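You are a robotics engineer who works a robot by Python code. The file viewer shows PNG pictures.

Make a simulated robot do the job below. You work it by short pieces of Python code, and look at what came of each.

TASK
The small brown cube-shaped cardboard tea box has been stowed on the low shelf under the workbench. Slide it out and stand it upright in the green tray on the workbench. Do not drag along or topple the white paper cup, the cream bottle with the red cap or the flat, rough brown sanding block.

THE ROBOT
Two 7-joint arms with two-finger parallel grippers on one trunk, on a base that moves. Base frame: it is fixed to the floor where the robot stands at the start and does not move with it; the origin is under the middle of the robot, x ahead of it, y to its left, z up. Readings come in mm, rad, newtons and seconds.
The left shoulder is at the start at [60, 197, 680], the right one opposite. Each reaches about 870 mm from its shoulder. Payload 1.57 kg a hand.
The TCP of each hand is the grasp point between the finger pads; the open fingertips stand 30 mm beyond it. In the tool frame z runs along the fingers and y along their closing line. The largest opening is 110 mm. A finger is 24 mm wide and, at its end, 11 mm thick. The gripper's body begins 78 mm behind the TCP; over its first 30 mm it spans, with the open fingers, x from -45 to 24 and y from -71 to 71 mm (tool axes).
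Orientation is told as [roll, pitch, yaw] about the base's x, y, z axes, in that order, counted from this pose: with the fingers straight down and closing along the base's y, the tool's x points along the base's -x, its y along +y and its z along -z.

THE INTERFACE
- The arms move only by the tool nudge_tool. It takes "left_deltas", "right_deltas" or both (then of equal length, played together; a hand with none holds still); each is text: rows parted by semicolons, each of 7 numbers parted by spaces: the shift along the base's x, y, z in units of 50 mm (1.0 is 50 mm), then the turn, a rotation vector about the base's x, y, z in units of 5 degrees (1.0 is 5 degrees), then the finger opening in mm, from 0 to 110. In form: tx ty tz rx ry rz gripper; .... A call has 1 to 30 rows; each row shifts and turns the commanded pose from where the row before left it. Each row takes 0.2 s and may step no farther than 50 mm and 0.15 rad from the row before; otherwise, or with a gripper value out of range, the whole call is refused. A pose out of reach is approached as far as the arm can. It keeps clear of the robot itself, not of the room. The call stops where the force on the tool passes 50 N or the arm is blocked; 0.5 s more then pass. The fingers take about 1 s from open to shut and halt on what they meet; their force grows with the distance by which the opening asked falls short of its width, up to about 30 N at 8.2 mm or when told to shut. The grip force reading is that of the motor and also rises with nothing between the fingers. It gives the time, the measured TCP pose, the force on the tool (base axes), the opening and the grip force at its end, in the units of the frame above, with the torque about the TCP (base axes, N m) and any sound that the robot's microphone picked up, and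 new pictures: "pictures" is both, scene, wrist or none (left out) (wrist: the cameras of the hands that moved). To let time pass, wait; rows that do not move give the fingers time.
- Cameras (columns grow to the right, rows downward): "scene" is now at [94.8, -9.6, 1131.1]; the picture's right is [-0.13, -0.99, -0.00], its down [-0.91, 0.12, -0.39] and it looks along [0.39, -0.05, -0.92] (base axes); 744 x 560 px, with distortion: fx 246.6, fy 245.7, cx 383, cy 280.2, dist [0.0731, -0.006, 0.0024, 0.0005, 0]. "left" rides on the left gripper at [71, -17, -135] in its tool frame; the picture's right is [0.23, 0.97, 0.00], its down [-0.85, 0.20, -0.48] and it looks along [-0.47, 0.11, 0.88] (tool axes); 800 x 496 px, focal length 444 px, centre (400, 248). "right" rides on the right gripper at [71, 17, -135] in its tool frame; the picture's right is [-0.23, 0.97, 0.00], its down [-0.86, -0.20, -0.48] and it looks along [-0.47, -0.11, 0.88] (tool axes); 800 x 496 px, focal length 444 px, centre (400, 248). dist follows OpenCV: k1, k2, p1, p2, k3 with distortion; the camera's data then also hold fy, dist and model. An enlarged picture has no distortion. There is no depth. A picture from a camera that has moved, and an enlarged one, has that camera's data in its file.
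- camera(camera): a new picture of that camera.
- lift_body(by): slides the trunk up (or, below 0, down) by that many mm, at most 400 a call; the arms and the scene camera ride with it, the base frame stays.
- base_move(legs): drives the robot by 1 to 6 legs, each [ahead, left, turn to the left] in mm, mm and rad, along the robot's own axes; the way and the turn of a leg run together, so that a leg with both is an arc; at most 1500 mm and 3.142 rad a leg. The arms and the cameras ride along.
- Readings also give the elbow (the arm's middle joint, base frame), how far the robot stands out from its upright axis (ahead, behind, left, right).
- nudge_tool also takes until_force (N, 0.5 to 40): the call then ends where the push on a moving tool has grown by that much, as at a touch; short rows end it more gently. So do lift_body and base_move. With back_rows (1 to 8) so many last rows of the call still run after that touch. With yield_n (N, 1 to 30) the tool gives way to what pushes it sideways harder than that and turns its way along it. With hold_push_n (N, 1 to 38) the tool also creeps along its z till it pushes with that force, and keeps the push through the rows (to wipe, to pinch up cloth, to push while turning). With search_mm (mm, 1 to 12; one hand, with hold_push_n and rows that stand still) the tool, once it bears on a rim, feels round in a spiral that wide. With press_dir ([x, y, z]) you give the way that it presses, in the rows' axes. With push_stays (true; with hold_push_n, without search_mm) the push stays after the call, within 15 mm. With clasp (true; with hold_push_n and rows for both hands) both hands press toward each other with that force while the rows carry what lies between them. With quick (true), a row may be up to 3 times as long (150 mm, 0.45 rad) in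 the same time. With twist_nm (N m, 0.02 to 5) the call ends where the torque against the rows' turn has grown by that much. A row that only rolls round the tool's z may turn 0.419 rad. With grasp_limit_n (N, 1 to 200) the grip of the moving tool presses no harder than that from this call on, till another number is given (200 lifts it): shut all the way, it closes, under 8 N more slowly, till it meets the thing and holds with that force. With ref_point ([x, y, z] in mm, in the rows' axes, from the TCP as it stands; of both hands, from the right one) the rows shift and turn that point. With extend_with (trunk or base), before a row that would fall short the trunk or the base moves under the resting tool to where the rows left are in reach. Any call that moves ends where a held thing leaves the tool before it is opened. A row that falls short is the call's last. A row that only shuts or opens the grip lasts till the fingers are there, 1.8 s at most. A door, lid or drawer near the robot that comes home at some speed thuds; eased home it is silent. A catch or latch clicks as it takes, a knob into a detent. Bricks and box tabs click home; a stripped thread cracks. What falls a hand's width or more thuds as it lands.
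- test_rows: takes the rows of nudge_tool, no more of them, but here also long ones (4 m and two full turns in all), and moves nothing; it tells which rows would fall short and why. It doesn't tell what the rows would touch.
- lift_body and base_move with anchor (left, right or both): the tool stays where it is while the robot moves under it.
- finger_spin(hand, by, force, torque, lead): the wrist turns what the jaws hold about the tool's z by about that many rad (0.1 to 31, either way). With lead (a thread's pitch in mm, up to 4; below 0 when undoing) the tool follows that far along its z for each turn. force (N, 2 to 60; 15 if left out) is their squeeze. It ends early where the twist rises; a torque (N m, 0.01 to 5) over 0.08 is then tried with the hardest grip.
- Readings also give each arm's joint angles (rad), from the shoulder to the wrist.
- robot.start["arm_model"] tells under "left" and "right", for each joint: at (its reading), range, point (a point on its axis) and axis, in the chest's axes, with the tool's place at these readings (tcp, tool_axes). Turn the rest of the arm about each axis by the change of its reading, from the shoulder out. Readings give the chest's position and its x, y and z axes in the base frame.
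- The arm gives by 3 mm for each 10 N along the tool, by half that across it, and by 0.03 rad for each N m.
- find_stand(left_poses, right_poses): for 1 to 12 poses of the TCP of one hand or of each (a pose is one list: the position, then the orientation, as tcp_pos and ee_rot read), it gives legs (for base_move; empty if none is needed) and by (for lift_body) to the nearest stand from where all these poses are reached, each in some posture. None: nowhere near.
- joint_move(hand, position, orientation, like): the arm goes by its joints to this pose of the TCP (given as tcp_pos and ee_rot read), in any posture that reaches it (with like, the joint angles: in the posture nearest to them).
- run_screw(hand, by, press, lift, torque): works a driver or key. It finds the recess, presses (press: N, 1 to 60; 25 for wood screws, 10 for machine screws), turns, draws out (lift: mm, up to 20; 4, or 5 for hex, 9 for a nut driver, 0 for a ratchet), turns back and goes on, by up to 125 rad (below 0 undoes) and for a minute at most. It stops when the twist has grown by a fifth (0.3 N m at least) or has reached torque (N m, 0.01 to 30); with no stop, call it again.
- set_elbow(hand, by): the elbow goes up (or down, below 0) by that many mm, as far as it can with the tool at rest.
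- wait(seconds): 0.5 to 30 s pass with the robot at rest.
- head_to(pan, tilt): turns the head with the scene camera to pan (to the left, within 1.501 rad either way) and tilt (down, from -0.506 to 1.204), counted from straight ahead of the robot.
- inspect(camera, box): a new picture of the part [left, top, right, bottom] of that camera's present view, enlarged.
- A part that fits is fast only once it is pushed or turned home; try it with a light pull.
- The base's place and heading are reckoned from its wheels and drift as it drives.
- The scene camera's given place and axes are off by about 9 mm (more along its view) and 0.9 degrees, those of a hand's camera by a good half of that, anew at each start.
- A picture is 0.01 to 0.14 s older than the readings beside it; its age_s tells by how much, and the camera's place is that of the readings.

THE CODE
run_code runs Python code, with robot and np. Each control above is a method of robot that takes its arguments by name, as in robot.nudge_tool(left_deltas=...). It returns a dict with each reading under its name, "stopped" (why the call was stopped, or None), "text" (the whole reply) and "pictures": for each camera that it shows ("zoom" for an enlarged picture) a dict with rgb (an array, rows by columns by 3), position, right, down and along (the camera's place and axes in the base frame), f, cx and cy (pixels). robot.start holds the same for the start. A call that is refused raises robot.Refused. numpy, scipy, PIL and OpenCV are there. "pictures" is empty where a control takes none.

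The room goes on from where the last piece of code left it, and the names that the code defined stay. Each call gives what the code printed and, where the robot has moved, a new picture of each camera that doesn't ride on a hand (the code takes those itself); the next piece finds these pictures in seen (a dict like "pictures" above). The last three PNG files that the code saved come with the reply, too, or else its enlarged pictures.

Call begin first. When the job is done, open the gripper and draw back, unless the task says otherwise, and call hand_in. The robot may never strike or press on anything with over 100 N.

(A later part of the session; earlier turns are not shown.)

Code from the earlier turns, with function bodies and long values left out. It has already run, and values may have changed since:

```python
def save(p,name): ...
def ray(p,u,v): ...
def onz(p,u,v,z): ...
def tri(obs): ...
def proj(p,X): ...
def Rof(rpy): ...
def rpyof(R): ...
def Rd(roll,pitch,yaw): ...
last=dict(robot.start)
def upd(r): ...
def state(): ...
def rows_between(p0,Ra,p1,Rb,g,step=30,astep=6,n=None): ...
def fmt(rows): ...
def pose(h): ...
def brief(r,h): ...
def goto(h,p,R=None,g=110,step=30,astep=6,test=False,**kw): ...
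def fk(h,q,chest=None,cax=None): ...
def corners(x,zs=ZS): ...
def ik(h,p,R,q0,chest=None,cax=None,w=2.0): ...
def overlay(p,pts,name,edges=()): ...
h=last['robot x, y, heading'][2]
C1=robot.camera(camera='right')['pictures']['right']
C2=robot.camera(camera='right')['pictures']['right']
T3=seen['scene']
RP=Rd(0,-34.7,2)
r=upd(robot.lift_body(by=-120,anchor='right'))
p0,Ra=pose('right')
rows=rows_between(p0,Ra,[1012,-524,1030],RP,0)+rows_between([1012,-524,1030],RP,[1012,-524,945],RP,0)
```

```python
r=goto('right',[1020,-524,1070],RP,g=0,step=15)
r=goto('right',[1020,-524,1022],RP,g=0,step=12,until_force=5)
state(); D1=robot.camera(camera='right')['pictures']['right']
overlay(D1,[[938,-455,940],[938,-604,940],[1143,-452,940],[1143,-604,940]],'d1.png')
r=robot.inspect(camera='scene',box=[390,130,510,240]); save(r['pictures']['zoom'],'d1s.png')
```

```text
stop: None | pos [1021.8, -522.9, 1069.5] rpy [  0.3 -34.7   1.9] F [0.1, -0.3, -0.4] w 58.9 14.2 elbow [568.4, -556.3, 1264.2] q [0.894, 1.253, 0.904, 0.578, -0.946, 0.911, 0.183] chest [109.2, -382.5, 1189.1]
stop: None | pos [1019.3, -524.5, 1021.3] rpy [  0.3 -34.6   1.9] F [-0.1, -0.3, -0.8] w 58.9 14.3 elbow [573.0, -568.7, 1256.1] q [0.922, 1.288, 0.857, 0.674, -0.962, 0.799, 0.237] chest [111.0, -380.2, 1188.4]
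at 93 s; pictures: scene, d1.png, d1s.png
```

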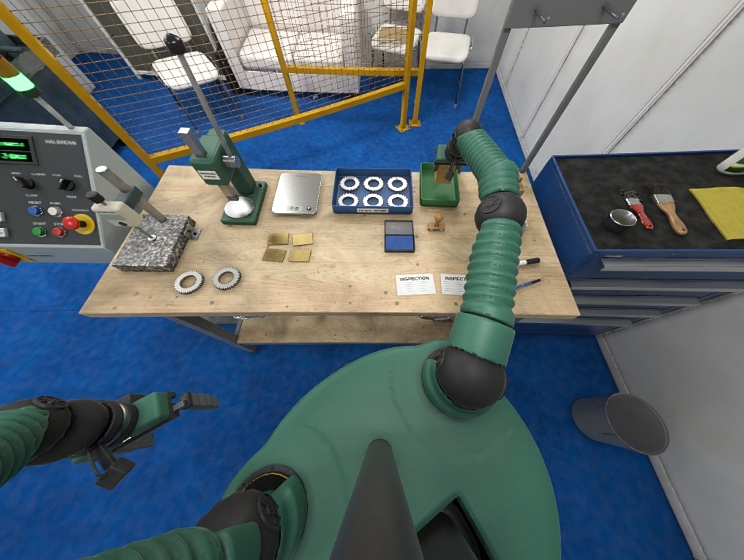

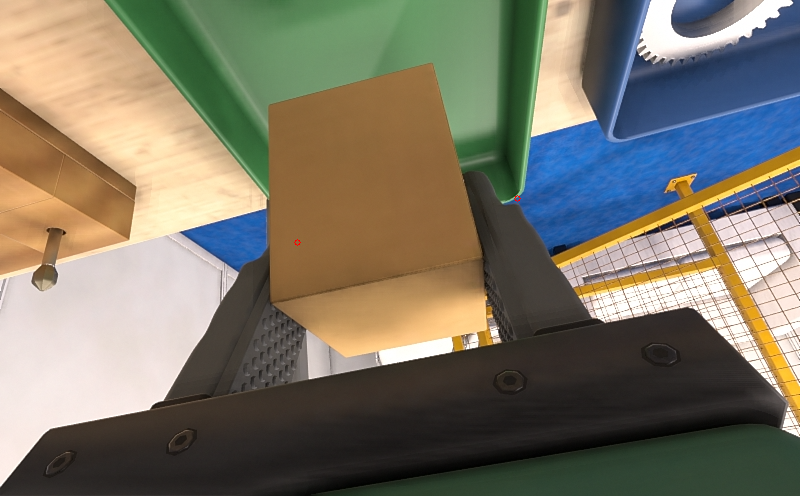

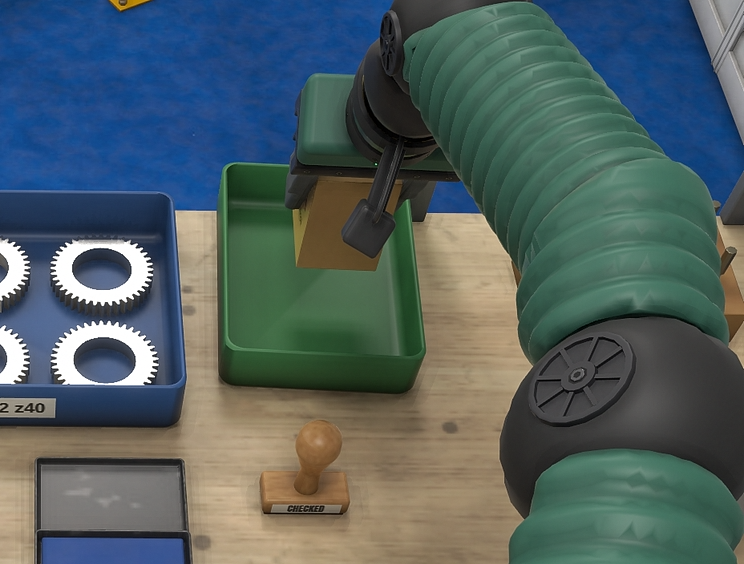

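```python
r=goto('right',[1020,-523,975],RP,g=0,step=8,until_force=4)
if r['stopped'] is None:
    r=goto('right',[1020,-523,942],RP,g=0,step=1.5,until_force=3)
r=state(); print(r['right_mean force'],r['right_torque'],r['right_tcp_pos'],np.degrees(r['right_ee_rot']))
D2=robot.camera(camera='right')['pictures']['right']; save(D2,'d2.png')
r=robot.inspect(camera='scene',box=[390,130,510,240]); save(r['pictures']['zoom'],'d2s.png')
```

```text
stop: None | pos [1020.4, -523.5, 974.1] rpy [ -0.3 -35.    2.1] F [0.1, -0.2, -0.9] w 58.9 14.2 elbow [573.5, -567.7, 1233.5] q [0.915, 1.346, 0.801, 0.702, -0.981, 0.702, 0.276] chest [111.0, -380.2, 1188.4]
stop: stopped in row 14 (right hand): the force on the tool changed by as much as was asked; the commanded pose now lies on the row's line, as far along as the tool got | pos [1019.6, -522.6, 957.9] rpy [ -0.1 -34.8   2. ] F [0.4, 1.5, 1.3] w 58.9 14.0 elbow [575.7, -565.9, 1221.1] q [0.916, 1.389, 0.838, 0.682, -1.033, 0.698, 0.284] chest [110.6, -380.0, 1188.3]
[-0.14, 0.18, 0.38] [0.03, 0.0, 0.02] [1020.1, -522.2, 957.8] [ -0.115 -34.664   2.005]
at 100 s; pictures: scene, d2.png, d2s.png
```

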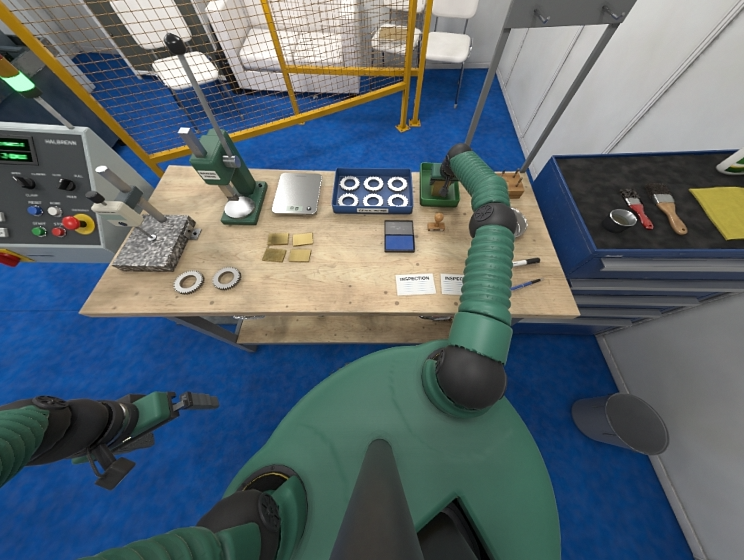

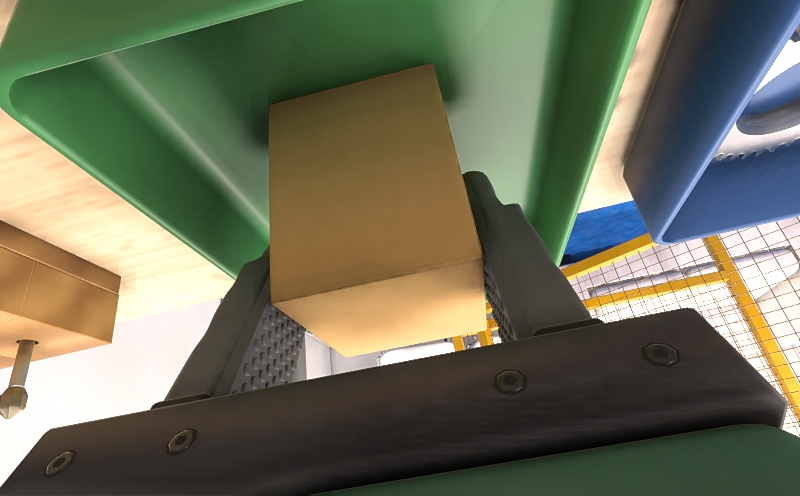

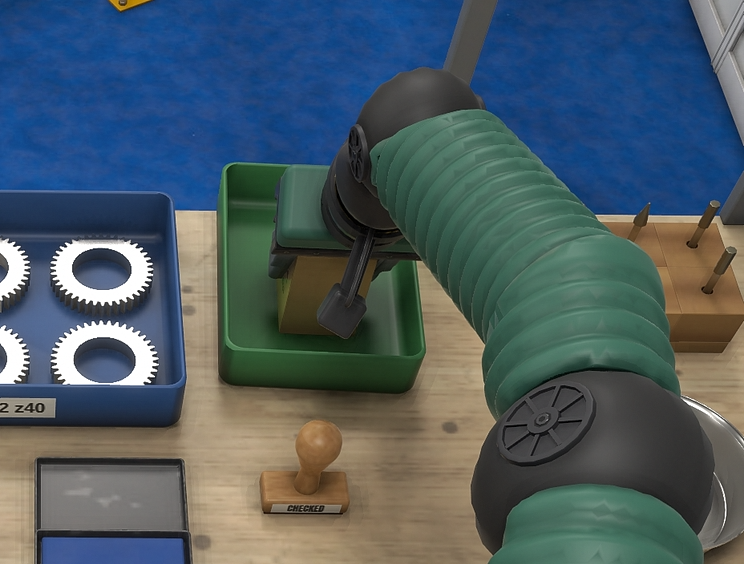

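```python
r=upd(robot.nudge_tool(right_deltas='0 0 0 0 0 0 64; 0 0 0 0 0 0 72; 0 0 0 0 0 0 80; 0 0 0 0 0 0 80',pictures='wrist')); brief(r,'right'); save(r['pictures']['right'],'e0.png')
p,R=pose('right')
r=goto('right',p+np.array([-30,-1,85]),RP,g=80,step=10,until_force=5)
if r['stopped'] is None:
    r=goto('right',[860,-540,1130],RP,g=110,step=20,pictures='wrist'); save(r['pictures']['right'],'e1.png')
```

```text
stop: None | pos [1020.1, -522.6, 958.3] rpy [  0.2 -34.6   2. ] F [-0.2, 0.3, 0.4] w 79.7 0.1 elbow [578.1, -566.8, 1222.3] q [0.913, 1.395, 0.843, 0.668, -1.026, 0.707, 0.272] chest [110.9, -380.1, 1188.3]
stop: None | pos [990.2, -524.0, 1041.1] rpy [  0.2 -34.6   2. ] F [-0.3, 0.2, -0.5] w 79.7 0.1 elbow [552.3, -593.6, 1302.3] q [1.023, 1.127, 0.831, 0.974, -0.983, 0.726, 0.377] chest [110.8, -380.1, 1188.3]
stop: None | pos [860.5, -539.4, 1131.6] rpy [  0.1 -34.8   2. ] F [-0.6, 0.0, 0.9] w 109.6 0.0 elbow [434.7, -624.8, 1430.6] q [1.417, 0.634, 0.986, 1.662, -0.885, 0.597, 0.522] chest [110.5, -380.0, 1188.2]
at 108 s; pictures: scene, e0.png, e1.png
```

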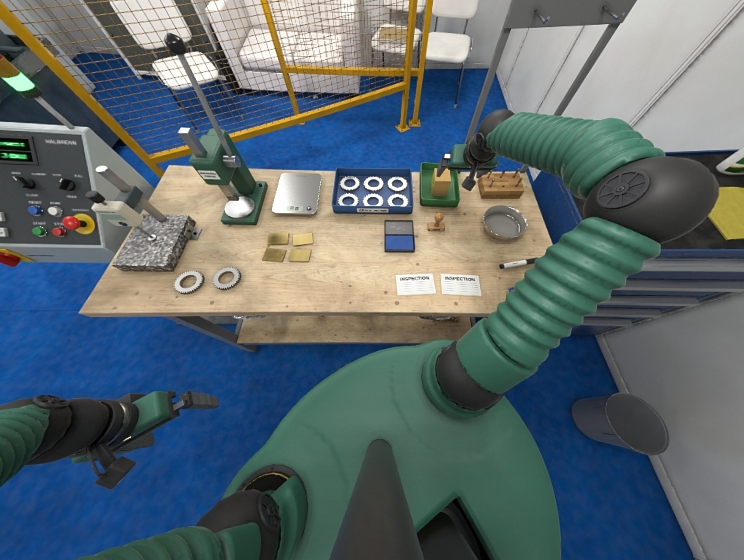

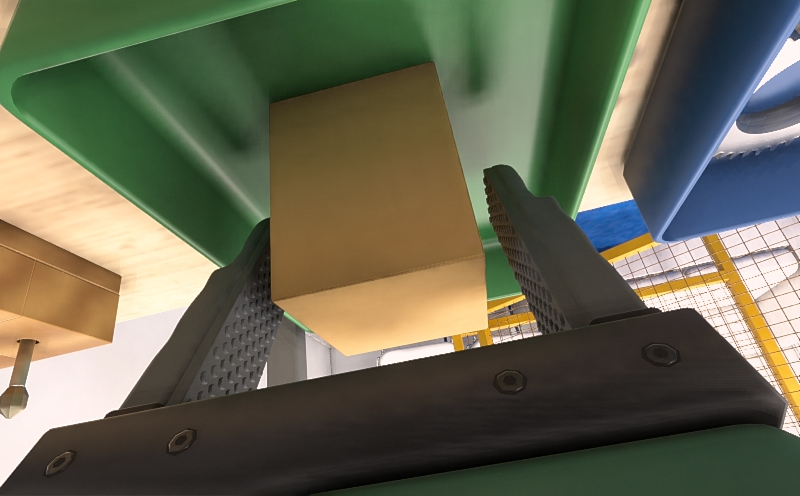

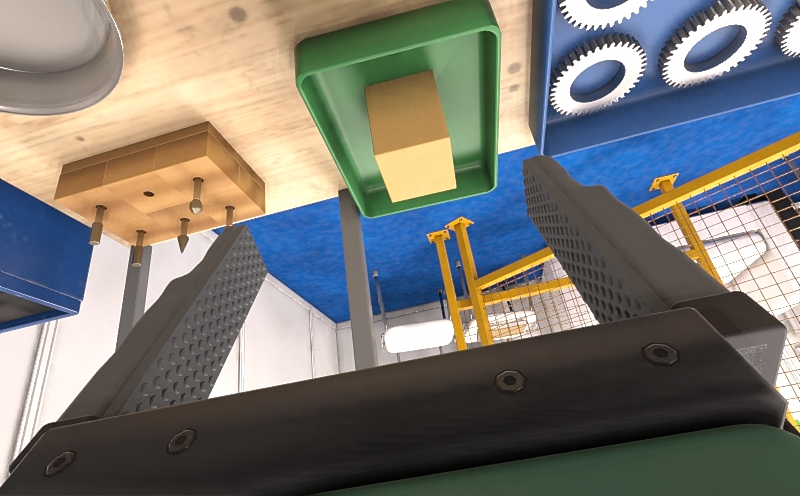

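```python
r=goto('right',[700,-620,1150],RP,g=110,step=25)
h=last['robot x, y, heading'][2]
def leg(dx,dy): return [dx*np.cos(h)+dy*np.sin(h),-dx*np.sin(h)+dy*np.cos(h),0]
r=upd(robot.base_move(legs=[leg(-400,0),leg(0,380)])); print(r['stopped'],r['robot x, y, heading'],r['right_tcp_pos'])
r=upd(robot.head_to(pan=-0.8,tilt=0.7)); F1=r['pictures']['scene']
u,v=proj(F1,[1020,-522,945]); r=robot.inspect(camera='scene',box=[int(u-55),int(v-42),int(u+55),int(v+42)]); save(r['pictures']['zoom'],'f1.png')
u,v=proj(F1,[690,-80,280]); r=robot.inspect(camera='scene',box=[int(u-70),int(v-52),int(u+70),int(v+52)]); save(r['pictures']['zoom'],'f2.png')
```

```text
stop: None | pos [698.3, -620.6, 1149.7] rpy [ -0.5 -34.8   1.8] F [0.2, -0.5, -0.1] w 109.6 0.0 elbow [306.7, -522.5, 1499.1] q [2.276, 0.017, 1.269, 2.182, 0.508, 0.435, -0.817] chest [106.7, -381.3, 1189.1]
None [-294.3, -4.8, 0.619] [297.2, -246.8, 1151.6]
at 117 s; pictures: scene, f1.png, f2.png
```

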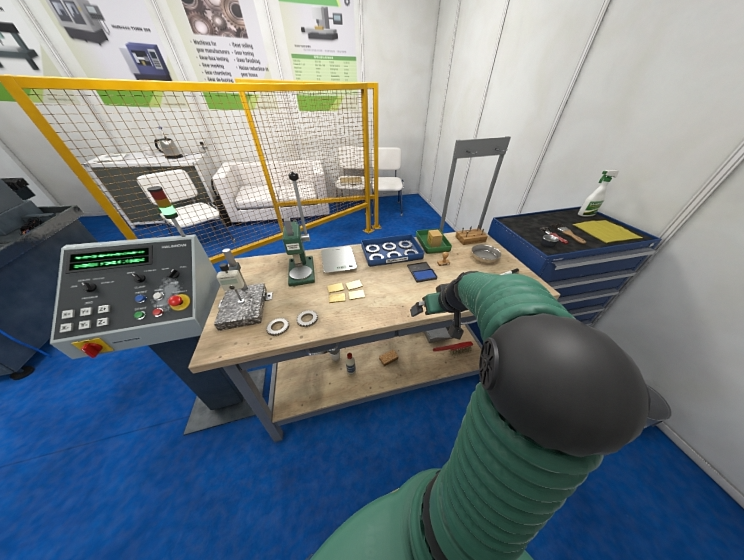

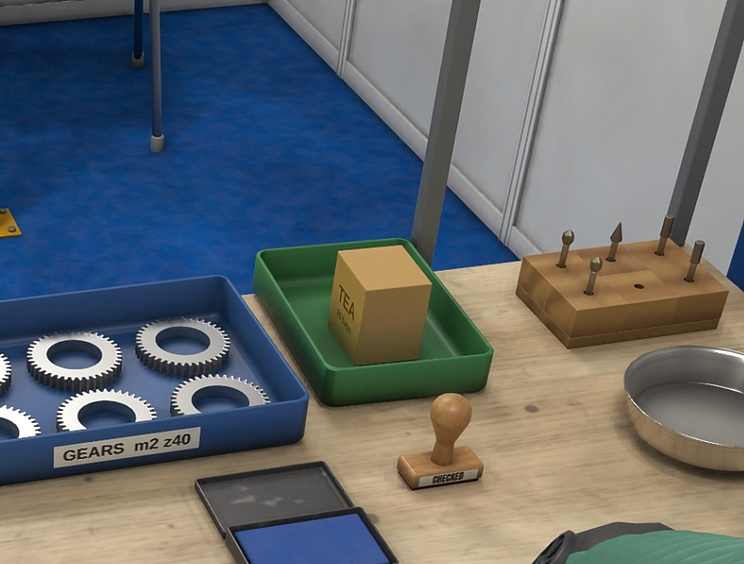

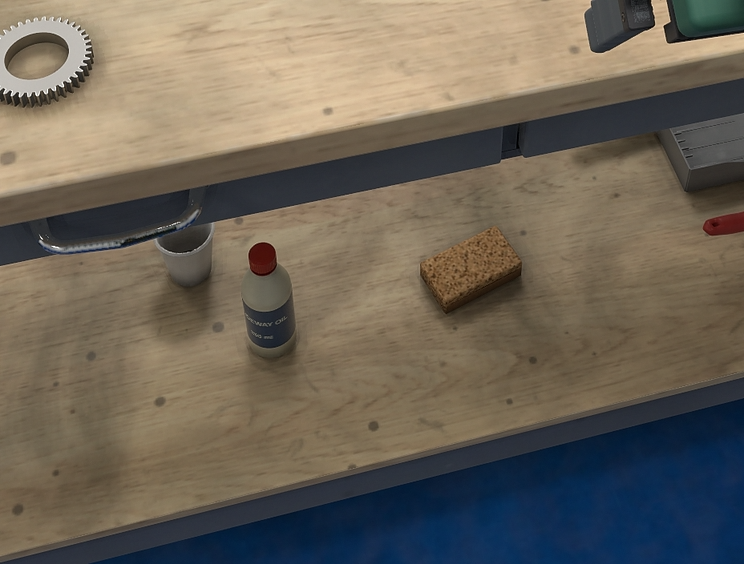

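Request:
hand_in()

```text
Handed in.
```

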